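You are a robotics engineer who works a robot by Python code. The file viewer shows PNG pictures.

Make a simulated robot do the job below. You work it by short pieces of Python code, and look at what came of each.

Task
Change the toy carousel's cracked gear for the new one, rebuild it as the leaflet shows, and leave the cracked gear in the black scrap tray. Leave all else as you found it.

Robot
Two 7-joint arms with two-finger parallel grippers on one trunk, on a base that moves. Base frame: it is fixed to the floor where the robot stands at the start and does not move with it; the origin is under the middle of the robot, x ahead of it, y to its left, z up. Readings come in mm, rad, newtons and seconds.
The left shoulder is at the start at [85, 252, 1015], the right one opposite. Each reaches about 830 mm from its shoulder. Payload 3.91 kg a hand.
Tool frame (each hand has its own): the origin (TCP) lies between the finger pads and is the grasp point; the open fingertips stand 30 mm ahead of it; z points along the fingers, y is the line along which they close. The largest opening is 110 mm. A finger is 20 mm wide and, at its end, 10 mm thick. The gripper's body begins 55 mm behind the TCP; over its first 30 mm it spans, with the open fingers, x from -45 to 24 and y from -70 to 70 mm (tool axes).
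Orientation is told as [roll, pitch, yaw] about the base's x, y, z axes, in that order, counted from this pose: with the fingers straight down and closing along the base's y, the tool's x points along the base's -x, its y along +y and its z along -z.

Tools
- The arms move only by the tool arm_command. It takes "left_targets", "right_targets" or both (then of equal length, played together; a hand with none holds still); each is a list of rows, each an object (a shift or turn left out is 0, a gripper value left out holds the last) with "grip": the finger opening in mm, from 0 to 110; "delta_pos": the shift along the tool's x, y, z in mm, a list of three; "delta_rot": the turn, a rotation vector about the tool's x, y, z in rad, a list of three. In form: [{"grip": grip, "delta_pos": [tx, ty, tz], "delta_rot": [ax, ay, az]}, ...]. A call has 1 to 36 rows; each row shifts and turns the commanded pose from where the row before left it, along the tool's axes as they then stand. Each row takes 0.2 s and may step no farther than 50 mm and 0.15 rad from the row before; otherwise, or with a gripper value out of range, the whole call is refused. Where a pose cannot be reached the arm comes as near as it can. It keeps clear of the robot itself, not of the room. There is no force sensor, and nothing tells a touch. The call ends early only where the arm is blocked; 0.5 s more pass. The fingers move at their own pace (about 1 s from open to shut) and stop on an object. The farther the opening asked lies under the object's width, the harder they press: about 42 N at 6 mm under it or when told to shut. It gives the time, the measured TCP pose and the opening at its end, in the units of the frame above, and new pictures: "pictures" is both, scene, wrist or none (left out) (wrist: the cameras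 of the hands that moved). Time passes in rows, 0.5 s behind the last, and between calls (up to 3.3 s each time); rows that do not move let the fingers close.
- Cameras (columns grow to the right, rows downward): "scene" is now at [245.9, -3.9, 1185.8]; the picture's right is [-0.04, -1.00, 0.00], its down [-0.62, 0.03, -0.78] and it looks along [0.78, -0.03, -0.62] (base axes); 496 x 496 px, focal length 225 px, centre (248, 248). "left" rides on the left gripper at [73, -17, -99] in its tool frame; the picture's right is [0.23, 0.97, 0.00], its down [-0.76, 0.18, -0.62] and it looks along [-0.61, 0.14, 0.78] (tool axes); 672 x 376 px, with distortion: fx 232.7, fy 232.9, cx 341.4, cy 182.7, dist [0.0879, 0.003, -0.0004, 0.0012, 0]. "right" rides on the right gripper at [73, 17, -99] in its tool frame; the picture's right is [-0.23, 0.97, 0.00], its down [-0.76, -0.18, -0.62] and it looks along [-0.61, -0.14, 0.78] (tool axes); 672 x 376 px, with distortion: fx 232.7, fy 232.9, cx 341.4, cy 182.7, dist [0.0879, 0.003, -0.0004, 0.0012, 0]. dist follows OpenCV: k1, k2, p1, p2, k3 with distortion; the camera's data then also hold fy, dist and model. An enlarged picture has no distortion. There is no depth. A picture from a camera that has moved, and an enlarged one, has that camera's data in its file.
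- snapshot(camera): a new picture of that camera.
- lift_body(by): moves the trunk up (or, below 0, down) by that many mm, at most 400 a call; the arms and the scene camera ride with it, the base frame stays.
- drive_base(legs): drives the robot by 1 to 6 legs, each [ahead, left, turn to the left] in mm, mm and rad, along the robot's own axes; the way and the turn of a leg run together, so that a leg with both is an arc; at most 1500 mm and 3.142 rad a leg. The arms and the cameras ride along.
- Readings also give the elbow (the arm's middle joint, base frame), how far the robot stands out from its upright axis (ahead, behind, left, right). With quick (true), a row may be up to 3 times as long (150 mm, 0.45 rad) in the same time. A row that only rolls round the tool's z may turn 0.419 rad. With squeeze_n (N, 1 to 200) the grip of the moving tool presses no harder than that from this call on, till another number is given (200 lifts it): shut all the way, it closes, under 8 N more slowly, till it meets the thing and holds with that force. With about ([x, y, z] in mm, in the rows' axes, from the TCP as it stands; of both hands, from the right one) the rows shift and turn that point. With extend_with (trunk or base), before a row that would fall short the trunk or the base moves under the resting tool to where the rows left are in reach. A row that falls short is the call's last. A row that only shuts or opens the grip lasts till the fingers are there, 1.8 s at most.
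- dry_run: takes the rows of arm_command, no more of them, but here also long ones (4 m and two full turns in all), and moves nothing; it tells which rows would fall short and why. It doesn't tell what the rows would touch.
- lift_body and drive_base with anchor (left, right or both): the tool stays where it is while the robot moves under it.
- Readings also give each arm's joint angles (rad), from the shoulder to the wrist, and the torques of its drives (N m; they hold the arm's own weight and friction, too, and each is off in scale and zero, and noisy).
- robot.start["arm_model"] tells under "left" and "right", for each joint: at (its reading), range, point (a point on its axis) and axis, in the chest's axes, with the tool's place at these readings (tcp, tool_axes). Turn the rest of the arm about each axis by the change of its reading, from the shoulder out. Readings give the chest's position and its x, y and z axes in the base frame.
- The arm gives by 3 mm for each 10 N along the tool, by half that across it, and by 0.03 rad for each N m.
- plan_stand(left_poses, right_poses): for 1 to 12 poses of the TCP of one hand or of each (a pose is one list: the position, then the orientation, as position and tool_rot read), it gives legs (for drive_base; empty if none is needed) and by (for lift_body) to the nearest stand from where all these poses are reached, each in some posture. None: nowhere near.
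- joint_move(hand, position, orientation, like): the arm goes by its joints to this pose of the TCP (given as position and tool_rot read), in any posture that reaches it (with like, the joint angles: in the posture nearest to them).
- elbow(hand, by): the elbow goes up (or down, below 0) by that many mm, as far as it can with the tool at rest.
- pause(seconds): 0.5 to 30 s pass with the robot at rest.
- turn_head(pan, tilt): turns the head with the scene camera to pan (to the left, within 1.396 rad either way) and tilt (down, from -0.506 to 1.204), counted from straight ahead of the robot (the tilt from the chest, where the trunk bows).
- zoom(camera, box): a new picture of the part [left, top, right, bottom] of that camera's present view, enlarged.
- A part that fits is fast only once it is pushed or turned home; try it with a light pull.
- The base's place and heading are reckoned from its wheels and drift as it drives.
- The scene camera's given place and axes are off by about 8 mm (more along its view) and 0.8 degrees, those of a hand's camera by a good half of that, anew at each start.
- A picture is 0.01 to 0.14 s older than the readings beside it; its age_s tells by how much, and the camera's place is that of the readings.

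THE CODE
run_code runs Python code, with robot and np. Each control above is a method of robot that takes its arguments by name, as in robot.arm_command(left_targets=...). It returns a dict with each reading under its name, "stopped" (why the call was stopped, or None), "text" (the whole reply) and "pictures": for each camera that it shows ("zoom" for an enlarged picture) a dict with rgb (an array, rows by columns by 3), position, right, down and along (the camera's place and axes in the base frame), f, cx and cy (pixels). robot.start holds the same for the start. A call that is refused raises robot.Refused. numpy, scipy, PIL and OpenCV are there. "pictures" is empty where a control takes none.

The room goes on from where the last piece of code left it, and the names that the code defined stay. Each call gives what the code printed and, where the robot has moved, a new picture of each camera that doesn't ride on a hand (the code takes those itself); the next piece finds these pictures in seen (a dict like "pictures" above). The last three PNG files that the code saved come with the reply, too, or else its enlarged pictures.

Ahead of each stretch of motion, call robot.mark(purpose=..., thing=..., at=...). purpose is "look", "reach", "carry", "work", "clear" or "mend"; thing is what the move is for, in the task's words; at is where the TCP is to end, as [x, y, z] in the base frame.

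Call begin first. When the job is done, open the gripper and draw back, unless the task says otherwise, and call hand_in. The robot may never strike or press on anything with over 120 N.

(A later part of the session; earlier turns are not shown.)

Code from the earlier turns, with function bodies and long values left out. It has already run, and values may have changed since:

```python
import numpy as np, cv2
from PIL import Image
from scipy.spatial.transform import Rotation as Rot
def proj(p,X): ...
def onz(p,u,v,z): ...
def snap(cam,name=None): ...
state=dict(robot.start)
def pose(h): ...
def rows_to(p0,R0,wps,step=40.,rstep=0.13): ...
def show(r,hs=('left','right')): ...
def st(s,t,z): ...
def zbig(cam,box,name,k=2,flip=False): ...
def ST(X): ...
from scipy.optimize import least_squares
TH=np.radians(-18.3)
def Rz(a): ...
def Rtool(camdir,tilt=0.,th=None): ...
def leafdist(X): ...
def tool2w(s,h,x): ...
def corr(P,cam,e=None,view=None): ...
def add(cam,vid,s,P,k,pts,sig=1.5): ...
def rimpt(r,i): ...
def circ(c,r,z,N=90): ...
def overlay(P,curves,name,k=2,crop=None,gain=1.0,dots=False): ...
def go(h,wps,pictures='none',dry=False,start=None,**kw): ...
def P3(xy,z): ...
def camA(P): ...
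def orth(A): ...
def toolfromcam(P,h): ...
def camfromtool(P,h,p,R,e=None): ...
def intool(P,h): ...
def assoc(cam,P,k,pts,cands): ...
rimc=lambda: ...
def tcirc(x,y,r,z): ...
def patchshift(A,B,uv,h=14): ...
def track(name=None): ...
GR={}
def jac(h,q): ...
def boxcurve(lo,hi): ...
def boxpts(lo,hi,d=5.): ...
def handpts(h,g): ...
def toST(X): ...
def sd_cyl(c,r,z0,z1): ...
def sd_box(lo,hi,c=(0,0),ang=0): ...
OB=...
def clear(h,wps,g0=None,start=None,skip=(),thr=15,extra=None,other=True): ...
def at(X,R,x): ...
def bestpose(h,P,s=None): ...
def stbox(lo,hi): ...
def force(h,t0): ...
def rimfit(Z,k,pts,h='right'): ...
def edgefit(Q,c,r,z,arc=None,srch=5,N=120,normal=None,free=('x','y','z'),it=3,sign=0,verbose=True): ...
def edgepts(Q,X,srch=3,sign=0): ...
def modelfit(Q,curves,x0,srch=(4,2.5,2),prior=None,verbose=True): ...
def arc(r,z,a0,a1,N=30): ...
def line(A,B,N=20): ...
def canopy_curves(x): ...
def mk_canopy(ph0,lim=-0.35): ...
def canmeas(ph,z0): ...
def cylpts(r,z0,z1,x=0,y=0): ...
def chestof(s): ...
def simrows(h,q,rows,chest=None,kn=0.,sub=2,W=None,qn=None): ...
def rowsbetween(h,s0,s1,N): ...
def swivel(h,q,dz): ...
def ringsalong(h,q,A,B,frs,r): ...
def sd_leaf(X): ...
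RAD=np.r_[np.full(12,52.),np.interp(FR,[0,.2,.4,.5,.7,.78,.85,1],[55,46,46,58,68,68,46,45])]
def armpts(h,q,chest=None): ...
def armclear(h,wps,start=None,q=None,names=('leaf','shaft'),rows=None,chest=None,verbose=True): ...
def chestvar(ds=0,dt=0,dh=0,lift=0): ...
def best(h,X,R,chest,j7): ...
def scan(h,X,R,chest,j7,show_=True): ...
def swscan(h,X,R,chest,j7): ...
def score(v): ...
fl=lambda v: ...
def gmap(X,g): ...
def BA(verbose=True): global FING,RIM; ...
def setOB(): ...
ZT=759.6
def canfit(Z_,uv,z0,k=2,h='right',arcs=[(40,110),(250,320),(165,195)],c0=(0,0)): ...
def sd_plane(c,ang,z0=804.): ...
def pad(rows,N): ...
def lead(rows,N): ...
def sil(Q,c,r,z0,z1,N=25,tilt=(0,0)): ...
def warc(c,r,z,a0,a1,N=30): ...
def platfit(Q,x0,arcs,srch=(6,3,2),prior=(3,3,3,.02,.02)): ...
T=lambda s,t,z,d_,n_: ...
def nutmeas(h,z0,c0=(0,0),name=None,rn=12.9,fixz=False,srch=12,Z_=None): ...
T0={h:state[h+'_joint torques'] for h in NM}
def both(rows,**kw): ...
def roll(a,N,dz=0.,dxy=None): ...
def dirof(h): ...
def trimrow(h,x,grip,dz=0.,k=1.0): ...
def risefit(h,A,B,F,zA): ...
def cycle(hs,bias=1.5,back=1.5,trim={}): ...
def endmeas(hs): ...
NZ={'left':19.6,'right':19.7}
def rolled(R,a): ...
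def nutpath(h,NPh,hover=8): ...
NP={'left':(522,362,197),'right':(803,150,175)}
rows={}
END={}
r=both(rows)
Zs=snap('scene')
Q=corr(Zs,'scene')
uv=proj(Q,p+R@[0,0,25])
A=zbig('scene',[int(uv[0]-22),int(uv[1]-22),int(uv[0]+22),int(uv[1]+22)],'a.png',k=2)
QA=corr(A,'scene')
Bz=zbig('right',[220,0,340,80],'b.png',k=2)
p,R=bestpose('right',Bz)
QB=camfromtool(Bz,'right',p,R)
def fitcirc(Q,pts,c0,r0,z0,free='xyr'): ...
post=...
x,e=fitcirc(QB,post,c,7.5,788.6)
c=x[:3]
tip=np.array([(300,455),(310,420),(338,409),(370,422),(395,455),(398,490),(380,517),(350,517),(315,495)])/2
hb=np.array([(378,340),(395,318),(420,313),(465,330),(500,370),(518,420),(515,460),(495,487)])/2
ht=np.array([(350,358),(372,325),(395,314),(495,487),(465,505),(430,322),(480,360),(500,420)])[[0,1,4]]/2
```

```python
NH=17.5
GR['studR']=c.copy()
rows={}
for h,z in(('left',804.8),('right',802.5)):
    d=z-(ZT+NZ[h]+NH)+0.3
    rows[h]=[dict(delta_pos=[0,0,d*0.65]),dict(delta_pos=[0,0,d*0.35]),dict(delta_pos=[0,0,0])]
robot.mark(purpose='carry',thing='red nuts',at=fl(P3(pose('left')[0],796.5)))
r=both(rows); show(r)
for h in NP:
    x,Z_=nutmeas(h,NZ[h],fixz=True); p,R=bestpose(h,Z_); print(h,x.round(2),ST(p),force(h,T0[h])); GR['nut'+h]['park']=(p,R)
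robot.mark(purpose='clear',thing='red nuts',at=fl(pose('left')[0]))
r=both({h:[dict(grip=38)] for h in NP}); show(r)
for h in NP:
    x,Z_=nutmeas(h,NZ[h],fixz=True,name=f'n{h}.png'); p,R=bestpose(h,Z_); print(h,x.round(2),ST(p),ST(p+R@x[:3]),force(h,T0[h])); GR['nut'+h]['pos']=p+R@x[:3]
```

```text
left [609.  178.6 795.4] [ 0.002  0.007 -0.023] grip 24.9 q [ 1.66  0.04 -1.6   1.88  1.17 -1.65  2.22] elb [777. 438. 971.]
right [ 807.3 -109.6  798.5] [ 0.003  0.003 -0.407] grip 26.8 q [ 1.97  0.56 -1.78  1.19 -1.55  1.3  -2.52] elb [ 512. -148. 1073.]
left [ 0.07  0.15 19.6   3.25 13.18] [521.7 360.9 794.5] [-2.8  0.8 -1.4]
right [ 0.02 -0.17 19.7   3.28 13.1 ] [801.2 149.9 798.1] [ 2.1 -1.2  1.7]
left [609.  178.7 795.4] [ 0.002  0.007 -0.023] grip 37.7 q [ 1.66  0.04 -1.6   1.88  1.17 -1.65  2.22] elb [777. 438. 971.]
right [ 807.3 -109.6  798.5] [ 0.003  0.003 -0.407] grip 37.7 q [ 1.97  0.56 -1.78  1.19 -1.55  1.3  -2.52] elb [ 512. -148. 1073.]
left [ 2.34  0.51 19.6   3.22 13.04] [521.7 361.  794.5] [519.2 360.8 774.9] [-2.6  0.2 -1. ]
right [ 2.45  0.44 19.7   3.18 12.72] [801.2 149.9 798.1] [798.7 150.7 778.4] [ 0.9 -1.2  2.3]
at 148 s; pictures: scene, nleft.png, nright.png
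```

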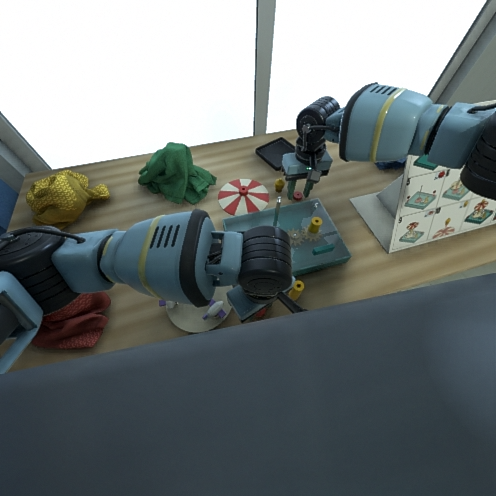

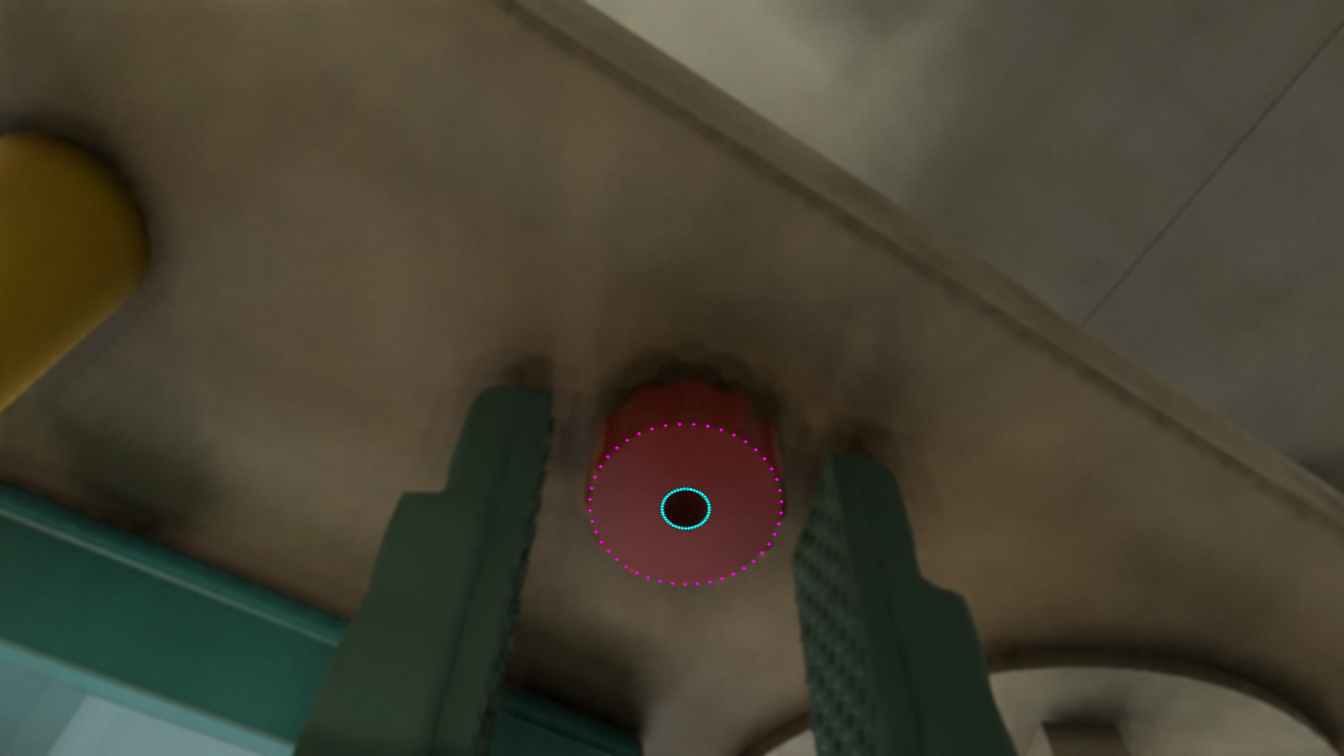

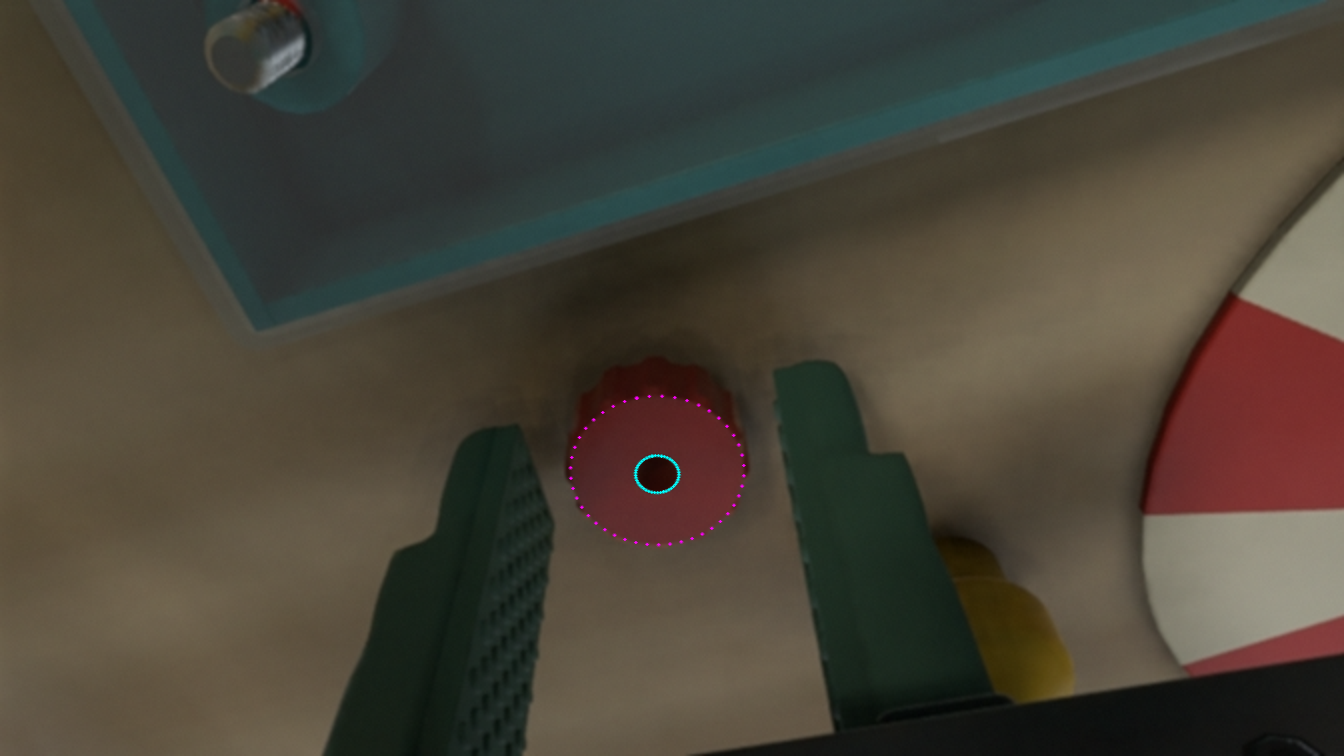

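```python
Zs=snap('scene'); Q=corr(Zs,'scene'); uv=proj(Q,st(630,205,795)); print(uv)
A=zbig('scene',[int(uv[0]-35),int(uv[1]-35),int(uv[0]+35),int(uv[1]+35)],'a.png',k=2)
QA=corr(A,'scene')
```

```text
[306.649 243.615]
at 148 s; pictures: a.png
```

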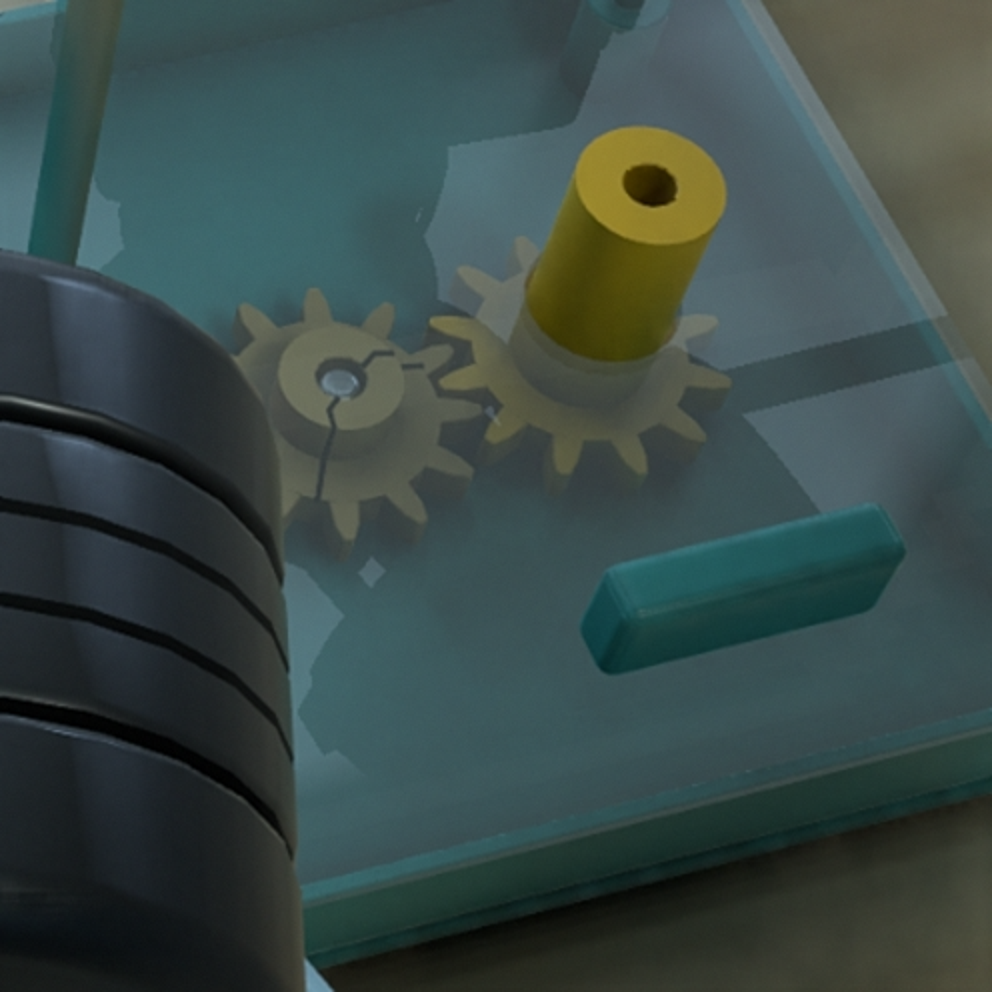

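```python
U=np.array([(607,678),(872,612),(578,628),(606,566),(882,502),(908,548),(635,615)])/2
def tabc(x):
    s0,t0,L,W_,H,an=x; A_=Rz(an); pts=[(-W_/2,L/2,0),(-W_/2,-L/2,0),(W_/2,L/2,0),(W_/2,L/2,H),(W_/2,-L/2,H),(-W_/2,-L/2,H),(-W_/2,L/2,H)]
    return np.array([st(*(A_@np.array(q_)+[s0,t0,791.6])) for q_ in pts])
so=least_squares(lambda x:(proj(QA,tabc(x))-U).ravel(),[604,183,52,12,18,0.]); print(so.x.round(2),np.abs(so.fun).max())
print('knob',ST(onz(QA,650/2,185/2,824.3)),'gear hub',[ST(onz(QA,341/2,376/2,z)) for z in(780,783,786)])
TAB=so.x.copy()
OB['nutL']=sd_cyl(ST(GR['nutleft']['pos'])[:2],13.5,758,778); OB['nutR']=sd_cyl(ST(GR['nutright']['pos'])[:2],13.5,758,778)
OB['studL']=sd_cyl((592.6,364.7),3,790,805); OB['studR']=sd_cyl((730.4,131.8),3,790,805)
for dr,tl in((90,15),(90,22),(90,30)):
    Rt_=Rtool(dr,tl); zt=791.6+30*np.cos(np.radians(tl))+10*np.sin(np.radians(tl))+2.0
    G=st(TAB[0],TAB[1]+10,800); k_=(zt-800)/np.cos(np.radians(tl)); pg=G-Rt_[:,2]*k_
    p,R=pose('left')
    W=[dict(p=p+[0,0,35],n=1),dict(p=st(535,330,875),R=Rtool(170,tl*.25),grip=40),dict(p=pg-Rt_[:,2]*70,R=Rtool(110,tl*.9)),dict(p=pg-Rt_[:,2]*25,R=Rt_),dict(p=pg),dict(p=pg+[0,0,155]),dict(p=pg+[0,0,160]+st(0,510,0))]
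    print(dr,tl,ST(pg)); clear('left',W[:5],skip=('tab','table'),thr=25)
    for k_ in(5,6,7): armclear('left',W[:k_],names=('leaf','shaft','red'))
```

```text
[600.71 177.71  48.01   9.79  19.44  -0.02] 1.767529264798668
knob [666.3 169.4 824.3] gear hub [array([671.1, 214.5, 780. ]), array([669.3, 215.9, 783. ]), array([667.6, 217.2, 786. ])]
90 15 [600.7 194.5 825.2]
18 rows; close: {('finger', 'base'): (1.1, 17), ('finger', 'nutL'): (6.8, 0), ('finger', 'knob'): (20.8, 17), ('body', 'shaft'): (22.0, 15), ('body', 'right'): (36.3, 17)}
arm clear {'leaf': (204, 17), 'shaft': (44, 17), 'red': (104, 0), 'right': (66, 17)} min joint margins [1.03 0.11 0.97 0.6  1.53 0.3  0.76] end q [ 1.82 -0.29 -1.6   1.23  1.31 -1.27  0.05] elb [ 587.  552. 1028.]
arm clear {'leaf': (204, 17), 'shaft': (44, 17), 'red': (104, 0), 'right': (66, 17)} min joint margins [0.9  0.1  0.97 0.6  1.39 0.3  0.76] end q [ 2.06 -0.31 -1.38  1.26  1.48 -1.49  0.08] elb [ 596.  548. 1110.]
arm clear {'leaf': (204, 17), 'shaft': (44, 17), 'red': (104, 0), 'right': (66, 17)} min joint margins [0.9  0.1  0.97 0.17 1.04 0.3  0.76] end q [ 1.85  1.31 -1.1   2.33  1.82 -1.56 -0.45] elb [ 440. 1008. 1097.]
90 22 [600.7 197.9 825.2]
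18 rows; close: {('finger', 'base'): (1.1, 17), ('finger', 'nutL'): (6.8, 0), ('body', 'shaft'): (10.0, 16), ('finger', 'knob'): (22.1, 17), ('body', 'right'): (39.9, 17)}
arm clear {'leaf': (227, 17), 'shaft': (48, 17), 'red': (104, 0), 'right': (87, 17)} min joint margins [1.04 0.19 0.96 0.6  1.57 0.29 0.76] end q [ 1.81 -0.21 -1.61  1.34  1.28 -1.15  0.09] elb [ 597.  578. 1022.]
arm clear {'leaf': (227, 17), 'shaft': (48, 17), 'red': (104, 0), 'right': (87, 17)} min joint margins [0.92 0.18 0.96 0.6  1.4  0.29 0.76] end q [ 2.05 -0.22 -1.39  1.39  1.46 -1.37  0.12] elb [ 608.  574. 1104.]
arm clear {'leaf': (227, 17), 'shaft': (48, 17), 'red': (104, 0), 'right': (87, 17)} min joint margins [0.92 0.18 0.96 0.17 0.97 0.29 0.76] end q [ 1.85  1.4  -1.13  2.31  1.89 -1.43 -0.56] elb [ 414. 1018. 1102.]
90 30 [600.7 201.9 824.6]
18 rows; close: {('finger', 'base'): (1.1, 17), ('body', 'shaft'): (6.4, 17), ('finger', 'nutL'): (6.8, 0), ('wrist', 'shaft'): (19.4, 17), ('finger', 'knob'): (23.6, 17), ('body', 'right'): (44.3, 17)}
arm clear {'leaf': (252, 17), 'shaft': (41, 17), 'red': (104, 0), 'right': (111, 17)} min joint margins [1.05 0.28 0.92 0.6  1.61 0.29 0.76] end q [ 1.81 -0.12 -1.65  1.45  1.24 -0.98  0.14] elb [ 606.  605. 1019.]
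arm clear {'leaf': (252, 17), 'shaft': (41, 17), 'red': (104, 0), 'right': (110, 18)} min joint margins [0.92 0.27 0.92 0.6  1.42 0.29 0.76] end q [ 2.05 -0.13 -1.43  1.51  1.45 -1.2   0.17] elb [ 619.  603. 1102.]
arm clear {'leaf': (252, 17), 'shaft': (41, 17), 'red': (104, 0), 'right': (110, 18)} min joint margins [0.92 0.27 0.92 0.16 0.87 0.29 0.76] end q [ 1.87  1.49 -1.21  2.29  1.99 -1.29 -0.7 ] elb [ 387. 1027. 1108.]
at 148 s; pictures: none, as the robot has not moved
```

```python
tl=18; RC=Rtool(90,tl); zt=791.6+30*np.cos(np.radians(tl))+10*np.sin(np.radians(tl))+2.5
G=st(TAB[0],TAB[1]+10,800); PG=G-RC[:,2]*(zt-800)/np.cos(np.radians(tl)); print(ST(PG))
p,R=pose('left')
WL=[dict(p=p+[0,0,22],n=1),dict(p=st(524,355,850),R=Rtool(189,1),n=1),dict(p=st(533,325,878),R=Rtool(173,4),n=2),dict(p=st(560,255,885),R=Rtool(135,11),n=5),dict(p=st(590,207,872),R=Rtool(105,16),n=4),dict(p=PG+[0,0,24],R=RC,grip=36,n=2)]
p,R=pose('right')
WR=[dict(p=p+[0,0,22],n=1),dict(p=p+[0,0,58],R=Rtool(167),n=1),dict(p=st(825,146,885),R=Rtool(134),n=4),dict(p=st(865,135,895),R=Rtool(59),n=9)]
clear('left',WL,skip=('table',),thr=25); qL=armclear('left',WL,names=('leaf','shaft','red'))
OB['sweep']=sd_box([567,111,788],[768,387,955])
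clear('right',WR,skip=('table','sweep'),thr=25); qR=armclear('right',WR,names=('leaf','shaft'))
clear('right',[dict(n=1)],start=(WR[-1]['p'],WR[-1]['R']),skip=('table',),thr=60,other=False); print((OB['sweep'](toST(armpts('right',qR)))-RAD).min())
del OB['sweep']
rows={'left':rows_to(*pose('left'),WL)[0],'right':rows_to(*pose('right'),WR)[0]}
for h in rows: print(len(rows[h]),max(np.linalg.norm(r_['delta_pos']) for r_ in rows[h]),max(np.linalg.norm(r_['delta_rot']) for r_ in rows[h]))
print(robot.dry_run(left_targets=rows['left'],right_targets=rows['right'])['text'])
```

```text
[600.7 196.1 825.7]
15 rows; close: {('finger', 'nutL'): (4.6, 0), ('finger', 'tab'): (10.5, 14), ('body', 'shaft'): (23.3, 14), ('body', 'right'): (36.9, 14)}
arm clear {'leaf': (218, 14), 'shaft': (62, 14), 'red': (98, 0), 'right': (75, 14)} min joint margins [1.05 0.15 0.99 0.6  1.54 0.28 0.77] end q [ 1.85 -0.25 -1.57  1.3   1.32 -1.25  0.08] elb [ 596.  564. 1038.]
15 rows; close: {('finger', 'nutR'): (4.6, 0), ('finger', 'finial'): (20.7, 0), ('finger', 'base'): (23.3, 0)}
arm clear {'leaf': (26, 0), 'shaft': (126, 0), 'left': (181, 14)} min joint margins [0.86 0.78 0.8  0.73 1.32 0.54 0.5 ] end q [ 2.11  0.38 -1.76  0.77 -1.43  1.47 -0.74] elb [ 564.   78. 1112.]
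1 rows; close: {('body', 'sweep'): (25.0, 0), ('finger', 'sweep'): (59.7, 0)}
70.5417396353456
15 33.18173839351461 0.1420438103311079
15 36.0 0.14544410433286092
every row is in reach
at 148 s; pictures: scene
```

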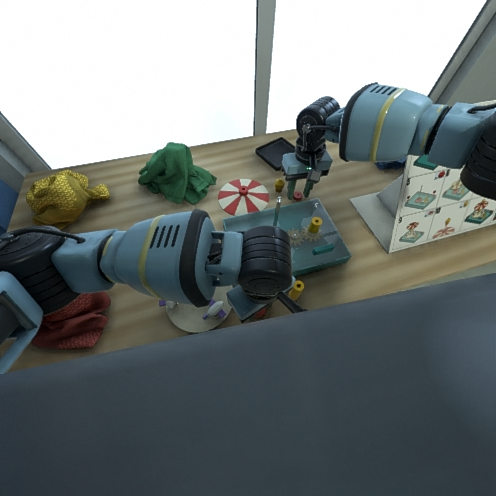

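```python
robot.mark(purpose='reach',thing='cover',at=fl(PG))
r=both(rows); show(r)
Zl=zbig('left',[0,0,672,376],'l.png',k=2); p,R=bestpose('left',Zl); print(ST(p),(p-WL[-1]['p']).round(1),Rot.from_matrix(R@RC.T).as_rotvec().round(4))
Zt=robot.zoom(camera='left',box=[190,30,490,230])['pictures']['zoom']; QT=camfromtool(Zt,'left',p,R)
c_=tabc(TAB); overlay(QT,[c_[[0,1,5,6,0,2,3,4,5]],c_[[3,6]]],'t.png')
Zr=zbig('right',[0,0,672,376],'r.png',k=2)
```

```text
left [630.9  -1.1 849.5] [ 0.007 -0.313 -1.889] grip 35.9 q [ 1.84 -0.25 -1.56  1.31  1.29 -1.27  0.09] elb [ 741.  347. 1036.]
right [ 865.1 -144.9  894.2] [-0.003  0.001 -2.434] grip 37.7 q [ 2.1   0.37 -1.76  0.76 -1.42  1.46 -0.74] elb [ 559. -104. 1113.]
[599.  196.8 849.3] [-1.3  1.2 -0.4] [-0.    -0.008  0.003]
at 152 s; pictures: scene, l.png, t.png, r.png
```

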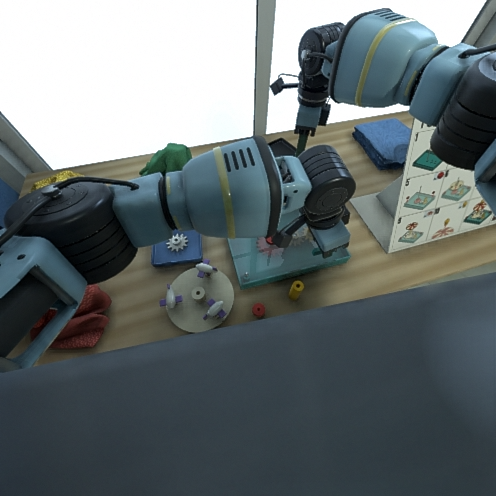

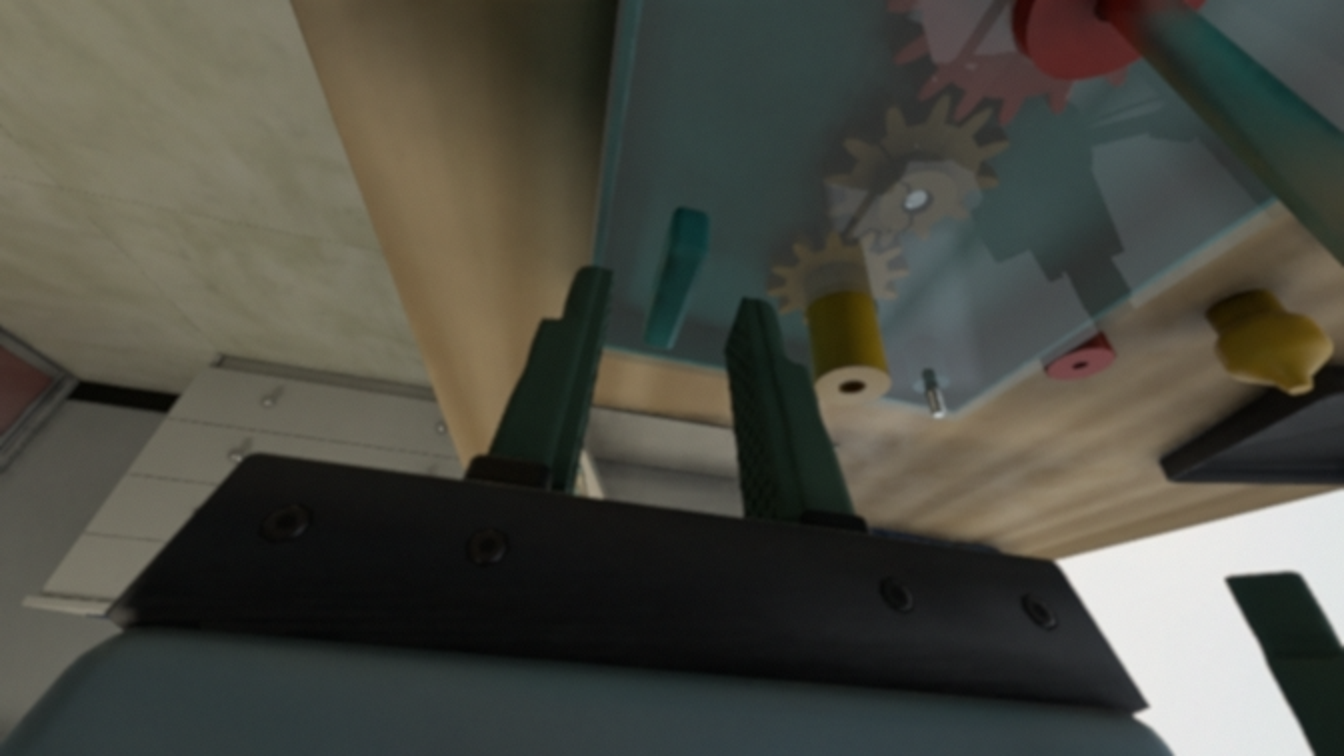

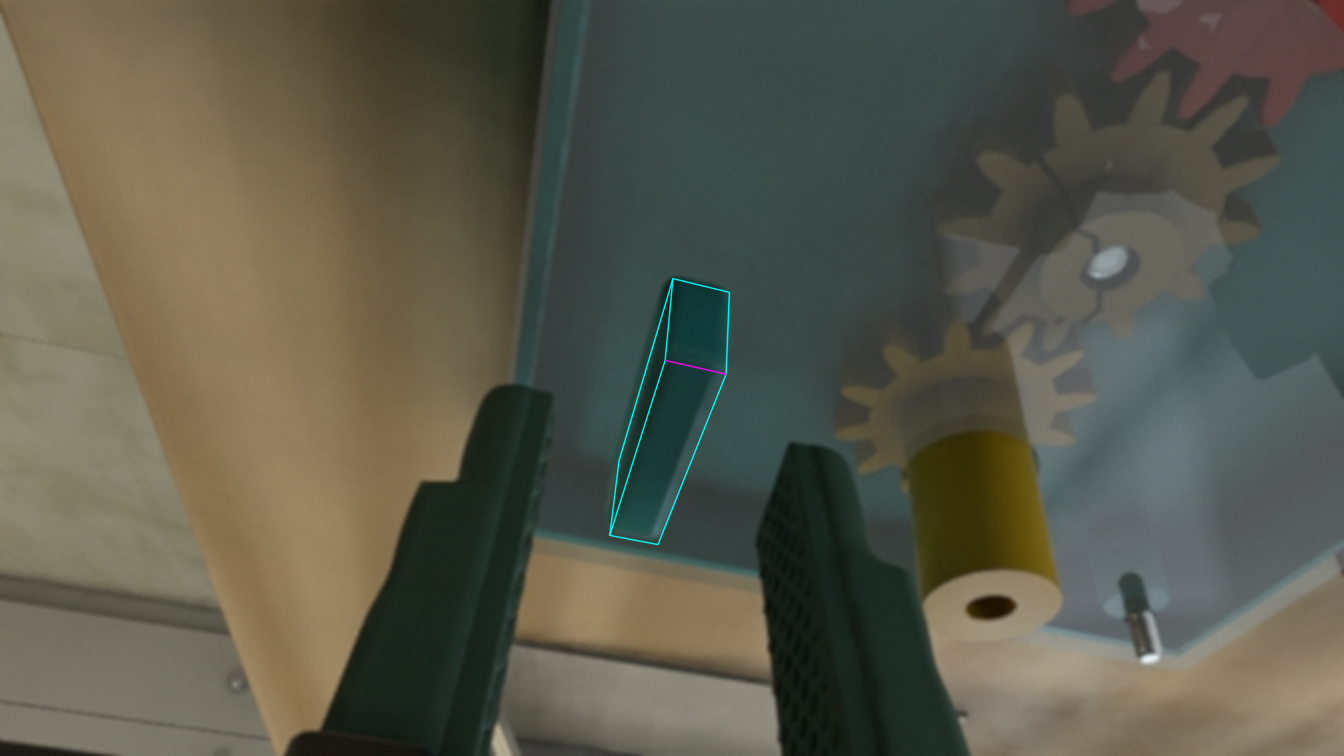

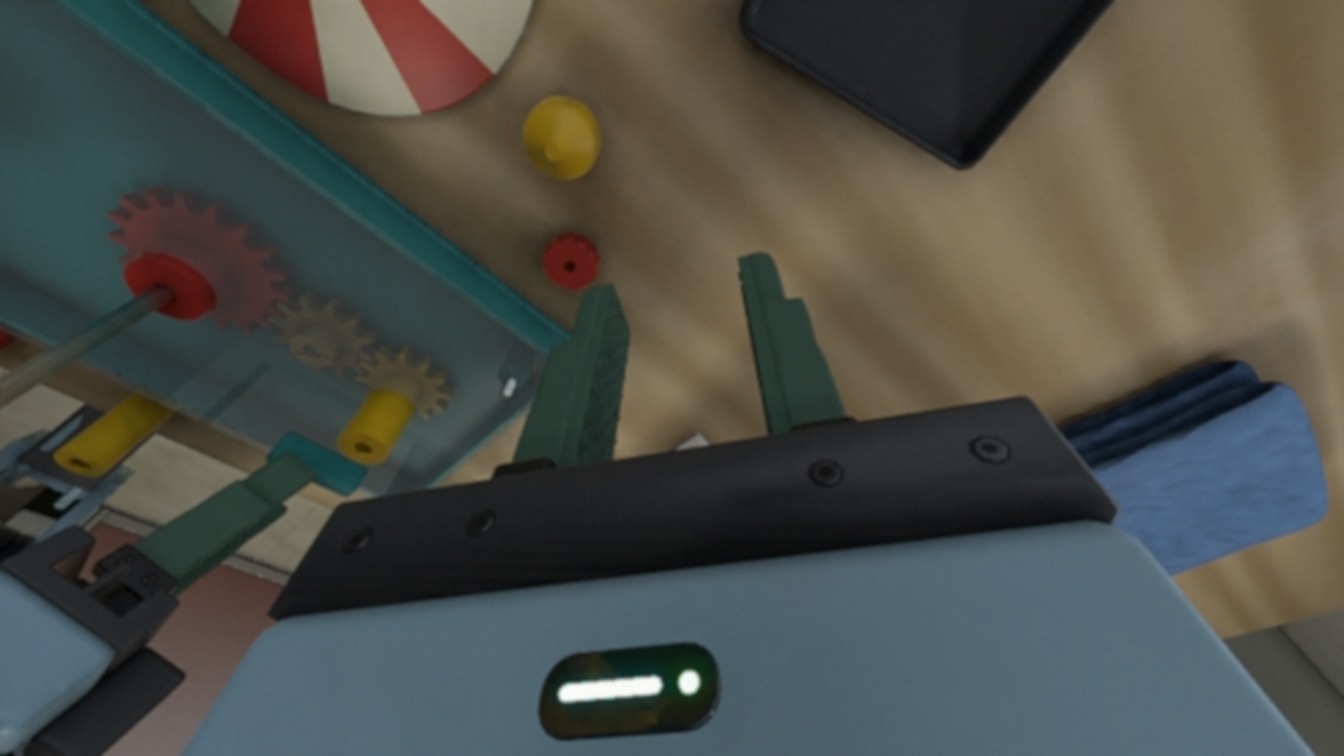

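```python
p,R=bestpose('left',Zl)
Zt=robot.zoom(camera='left',box=[270,80,420,200])['pictures']['zoom']; QT=camfromtool(Zt,'left',p,R)
def tabcurves(x):
    s0,t0,L,W_,H,an=x; A_=Rz(an); f=lambda q_:st(*(A_@np.array(q_,float)+[s0,t0,791.6]))
    return [line(f((-W_/2,L/2-4,0)),f((-W_/2,-L/2+6,0))),line(f((W_/2,L/2-4,H-1)),f((W_/2,-L/2+4,H-1))),line(f((-W_/2+2,L/2,0)),f((W_/2-2,L/2,0)),8),line(f((-W_/2+2,-L/2+.5,H-.5)),f((W_/2-2,-L/2+.5,H-.5)),8),line(f((W_/2-.3,L/2-.3,2)),f((W_/2-.3,L/2-.3,H-3)),10)]
x=modelfit(QT,tabcurves,TAB,srch=(5,3,2),prior=[2,2,2,1,0.5,0.03]); overlay(QT,tabcurves(x),'t.png',dots=True,gain=1.5); TAB2=x
Zw=robot.zoom(camera='left',box=[200,0,430,140])['pictures']['zoom']; QW=camfromtool(Zw,'left',p,R)
Image.fromarray(np.clip(cv2.resize(Zw['rgb'],None,fx=2,fy=2,interpolation=cv2.INTER_CUBIC)*1.5,0,255).astype(np.uint8)).save('w.png')
wc=lambda x:[line(st(x[0]+x[1]*(-50),220-50,788.6),st(x[0]+x[1]*60,220+60,788.6),60)]
for s0 in(570,572,574,576): 
    y=modelfit(QW,wc,[s0,0.02],srch=(3,2,2))
overlay(QW,wc(y),'w2.png',dots=True,gain=1.5)
print(dirof('left'), np.degrees(np.arctan2(R[1,1],R[0,1])-TH))
```

```text
fit [601.14  178.126  48.809   9.294  19.398  -0.019] +- [0.016 0.164 0.326 0.047 0.236 0.002] n 57 med 0.07
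numpy/_core/fromnumeric.py:3860: RuntimeWarning: Mean of empty slice.
  return _methods._mean(a, axis=axis, dtype=dtype,
numpy/_core/_methods.py:144: RuntimeWarning: invalid value encountered in scalar divide
  ret = ret.dtype.type(ret / rcount)
fit [570.     0.02] +- [0. 0.] n 0 med nan
fit [571.487   0.019] +- [0.009 0.   ] n 41 med 0.04
fit [574.     0.02] +- [0. 0.] n 0 med nan
fit [575.599   0.018] +- [0.01 0.  ] n 43 med 0.13
90.1 0.18459780425274502
at 152 s; pictures: t.png, w.png, w2.png
```

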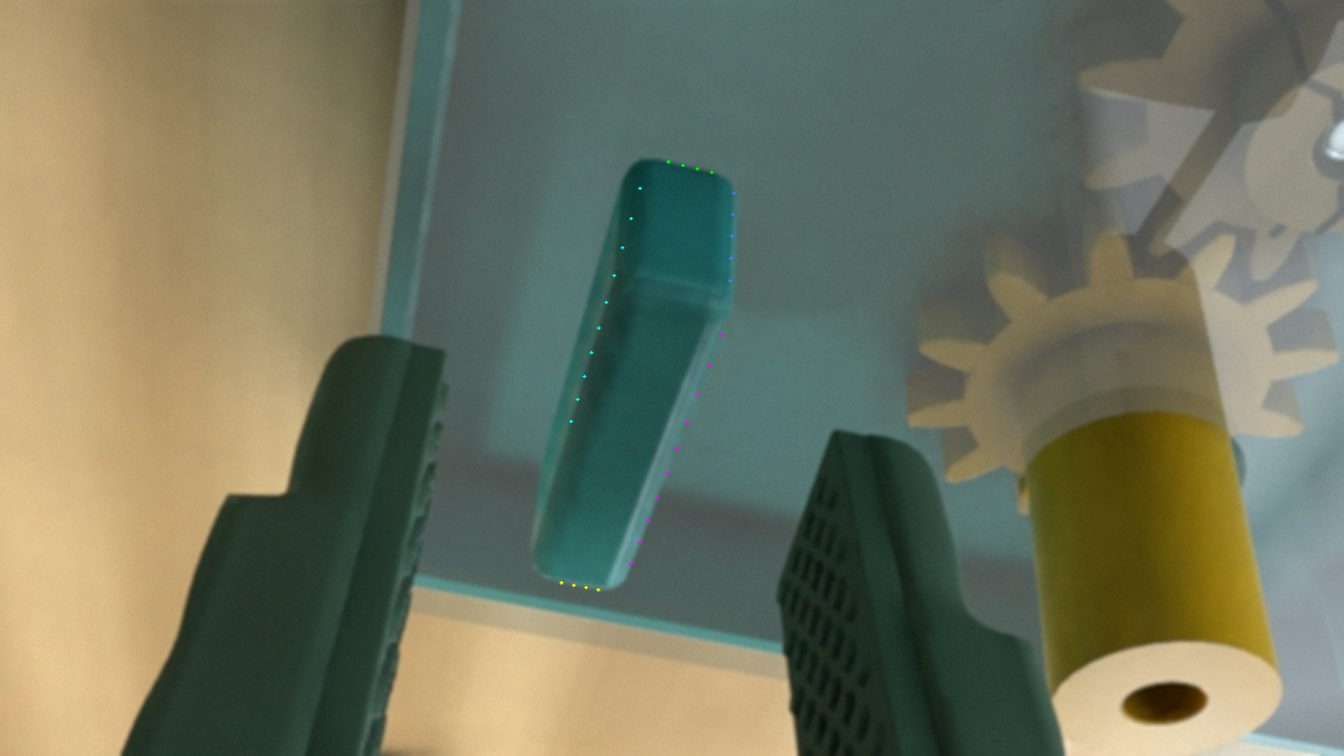

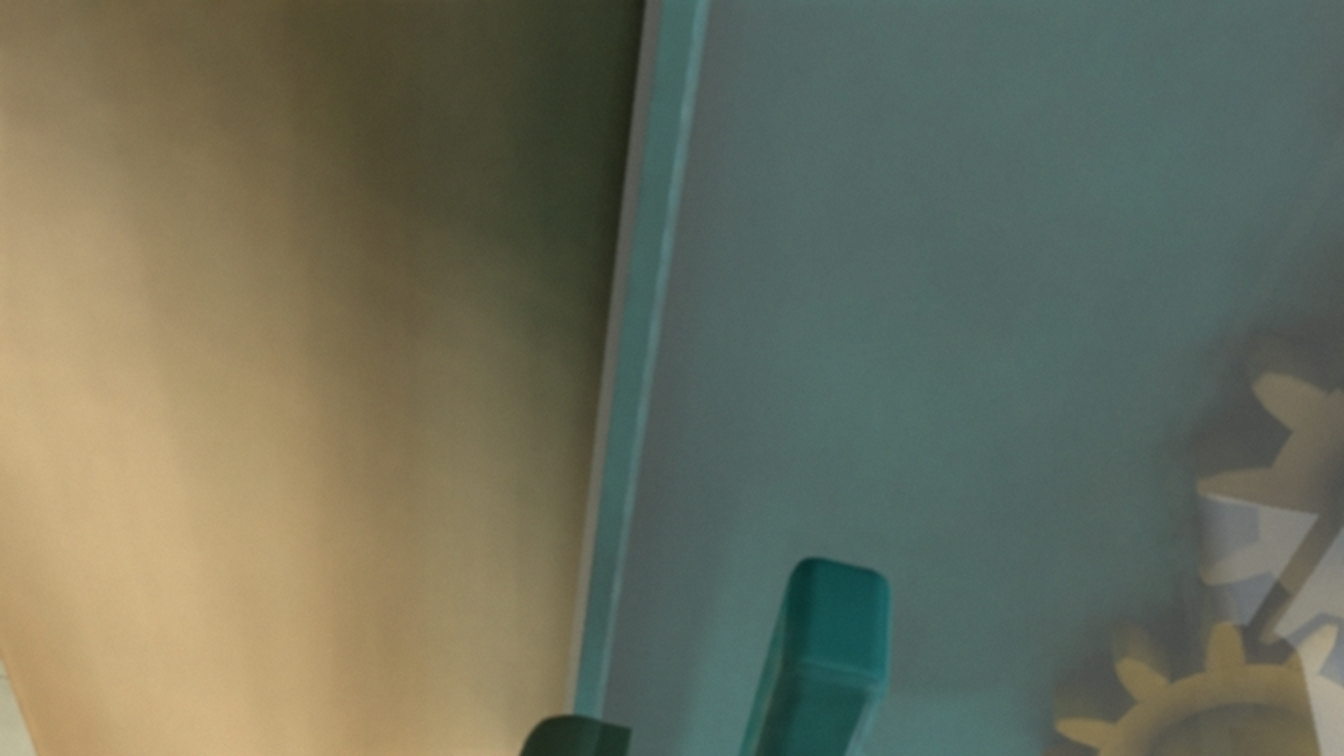

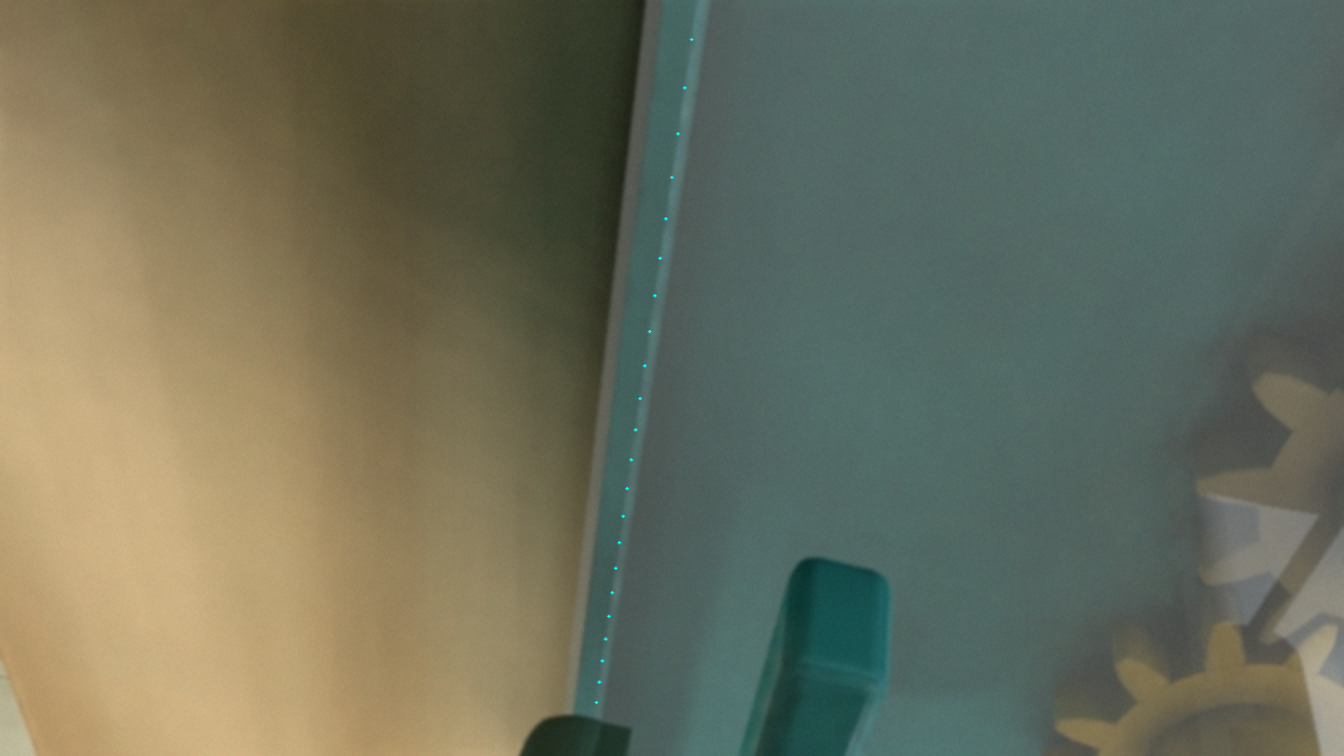

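```python
RC=Rtool(88.9,18); G=st(600.9,188,800); PG=G-RC[:,2]*(zt-800)/np.cos(np.radians(18))
robot.mark(purpose='reach',thing='cover',at=fl(PG))
p,R=bestpose('left',Zl)
go('left',[dict(p=PG+[0,0,8],R=RC,grip=30,n=1),dict(p=PG,n=1)],start=(p,R))
Zt=robot.zoom(camera='left',box=[270,70,420,200])['pictures']['zoom']; p,R=bestpose('left',Zt); QT=camfromtool(Zt,'left',p,R)
print(ST(p),ST(PG),Rot.from_matrix(R@RC.T).as_rotvec().round(4))
c_=tabc([600.7,178,49,10,19.5,-0.019]); overlay(QT,[c_[[0,1,5,6,0,2,3,4,5]],c_[[3,6]]],'t.png',gain=1.5)
Zw=robot.zoom(camera='left',box=[200,0,430,140])['pictures']['zoom']; QW=camfromtool(Zw,'left',p,R)
wc=lambda x:[line(st(x[0]+x[1]*(-30),220-30,788.6),st(x[0]+x[1]*50,220+50,788.6),60)]
y=modelfit(QW,wc,[571.5,0.019],srch=(3,2,2)); overlay(QW,wc(y),'w2.png',dots=True,gain=1.5)
```

```text
2 rows; t 152.4 err [ 1.  -0.4  0.4] rot [-0.002  0.004 -0.003]
left [633.3  -2.7 826.1] [-0.003 -0.317 -1.911] grip 29.8 q [ 1.82 -0.26 -1.6   1.27  1.31 -1.22  0.03] elb [ 738.  348. 1027.]
   elbow st [ 591.4  561.6 1027. ] leaf 563 chest [389.7, 348.9, 1118.7]
[602.4 195.8 826. ] [601.1 196.4 825.7] [-0.002  0.004 -0.003]
fit [571.373   0.019] +- [0.007 0.   ] n 50 med 0.06
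at 152 s; pictures: scene, t.png, w2.png
```

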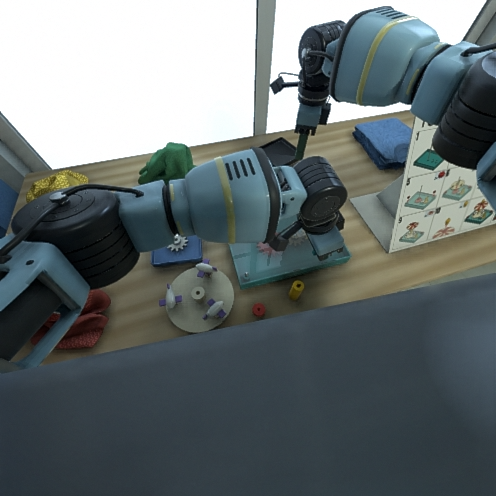

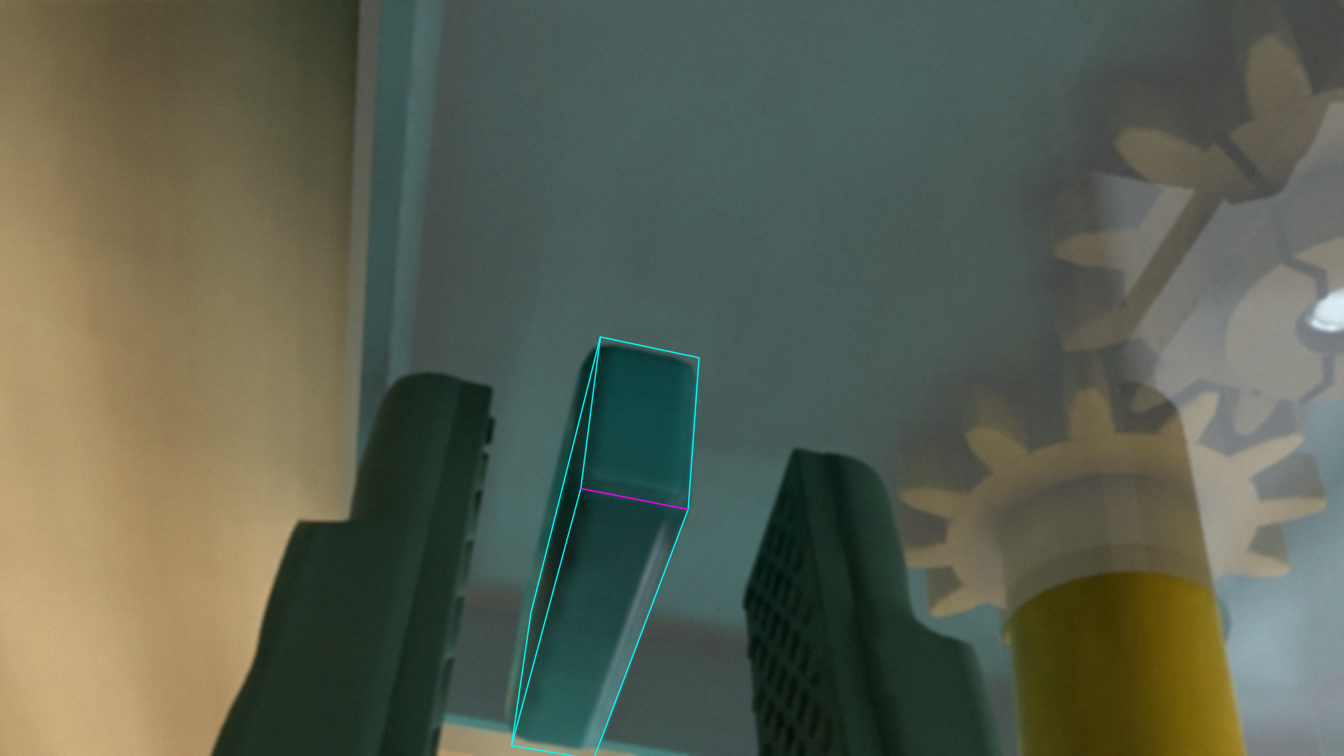

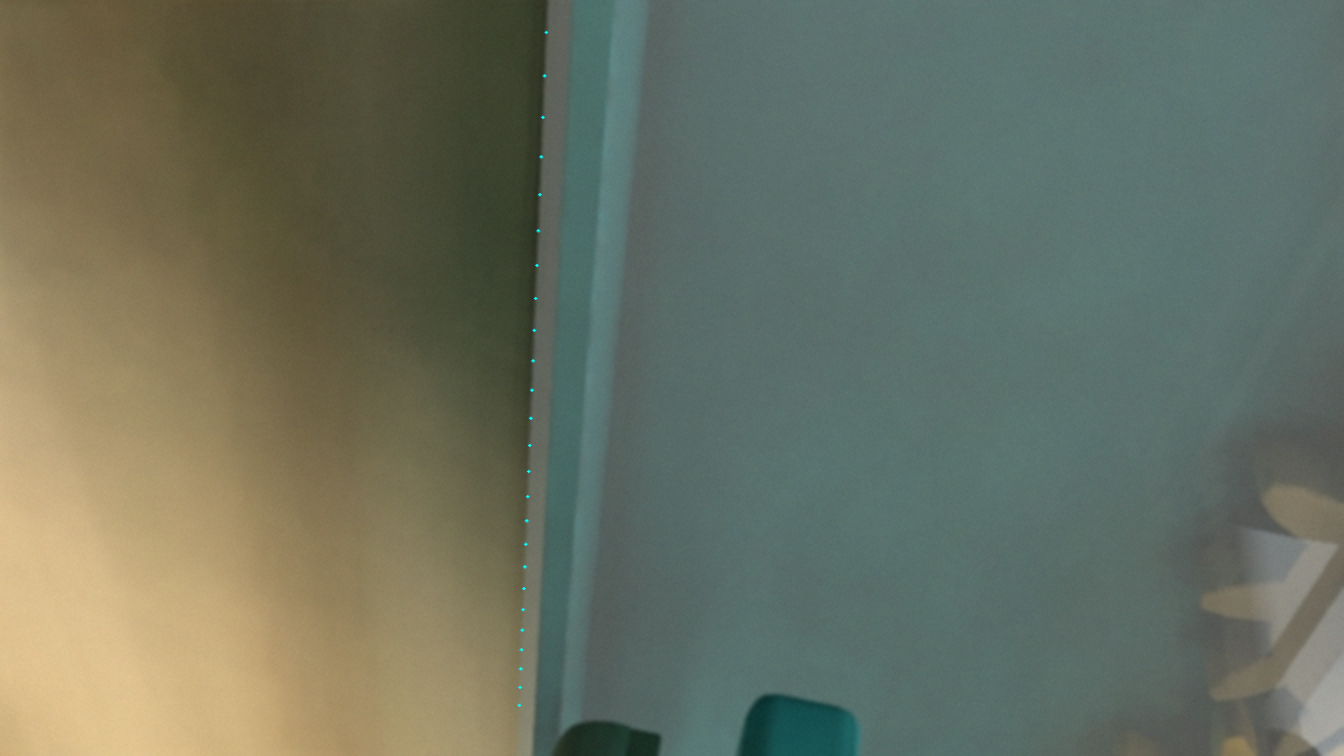

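```python
robot.mark(purpose='reach',thing='cover',at=fl(PG))
go('left',[dict(p=p+st(-1.5,0,0),R=RC,n=1),dict(grip=0,n=1)],start=(p,R))
CB={'full':[0,0,672,376],'knob':[380,100,500,200],'stud':[440,150,530,220],'edge':[200,0,430,140],'hub':[450,0,672,130],'far':[290,150,420,230]}
def coverpics():
    D={k:robot.zoom(camera='left',box=b)['pictures']['zoom'] for k,b in CB.items()}
    D['pose']=bestpose('left',D['full']); D['state']=dict(state); D['right']=robot.zoom(camera='right',box=[0,0,340,270])['pictures']['zoom']; return D
def sheet(D,keys,name,gain=1.4,k=1.0):
    ims=[np.clip(D[k_]['rgb'].astype(float)*gain,0,255).astype(np.uint8) for k_ in keys]
    im=np.vstack([np.hstack(ims[i:i+2]) for i in range(0,len(ims),2)]); Image.fromarray(im).resize((int(im.shape[1]*k),int(im.shape[0]*k)),Image.BICUBIC).save(name)
CP={0:coverpics()}; sheet(CP[0],['full','knob','stud','hub','far','right'],'c0.png'); print(ST(CP[0]['pose'][0]),state['left_grip_width'])
TL0=list(state['left_joint torques'])
```

```text
2 rows; t 153.0 err [-0.6  0.2  0.7] rot [ 0.004 -0.002 -0.003]
left [631.4  -2.6 826.7] [ 0.001 -0.31  -1.913] grip 11.6 q [ 1.82 -0.26 -1.6   1.27  1.31 -1.22  0.04] elb [ 737.  346. 1028.]
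   elbow st [ 591.3  559.6 1027.8] leaf 561 chest [389.6, 348.9, 1118.7]
[600.4 195.2 826.4] 11.6
at 153 s; pictures: scene, c0.png
```

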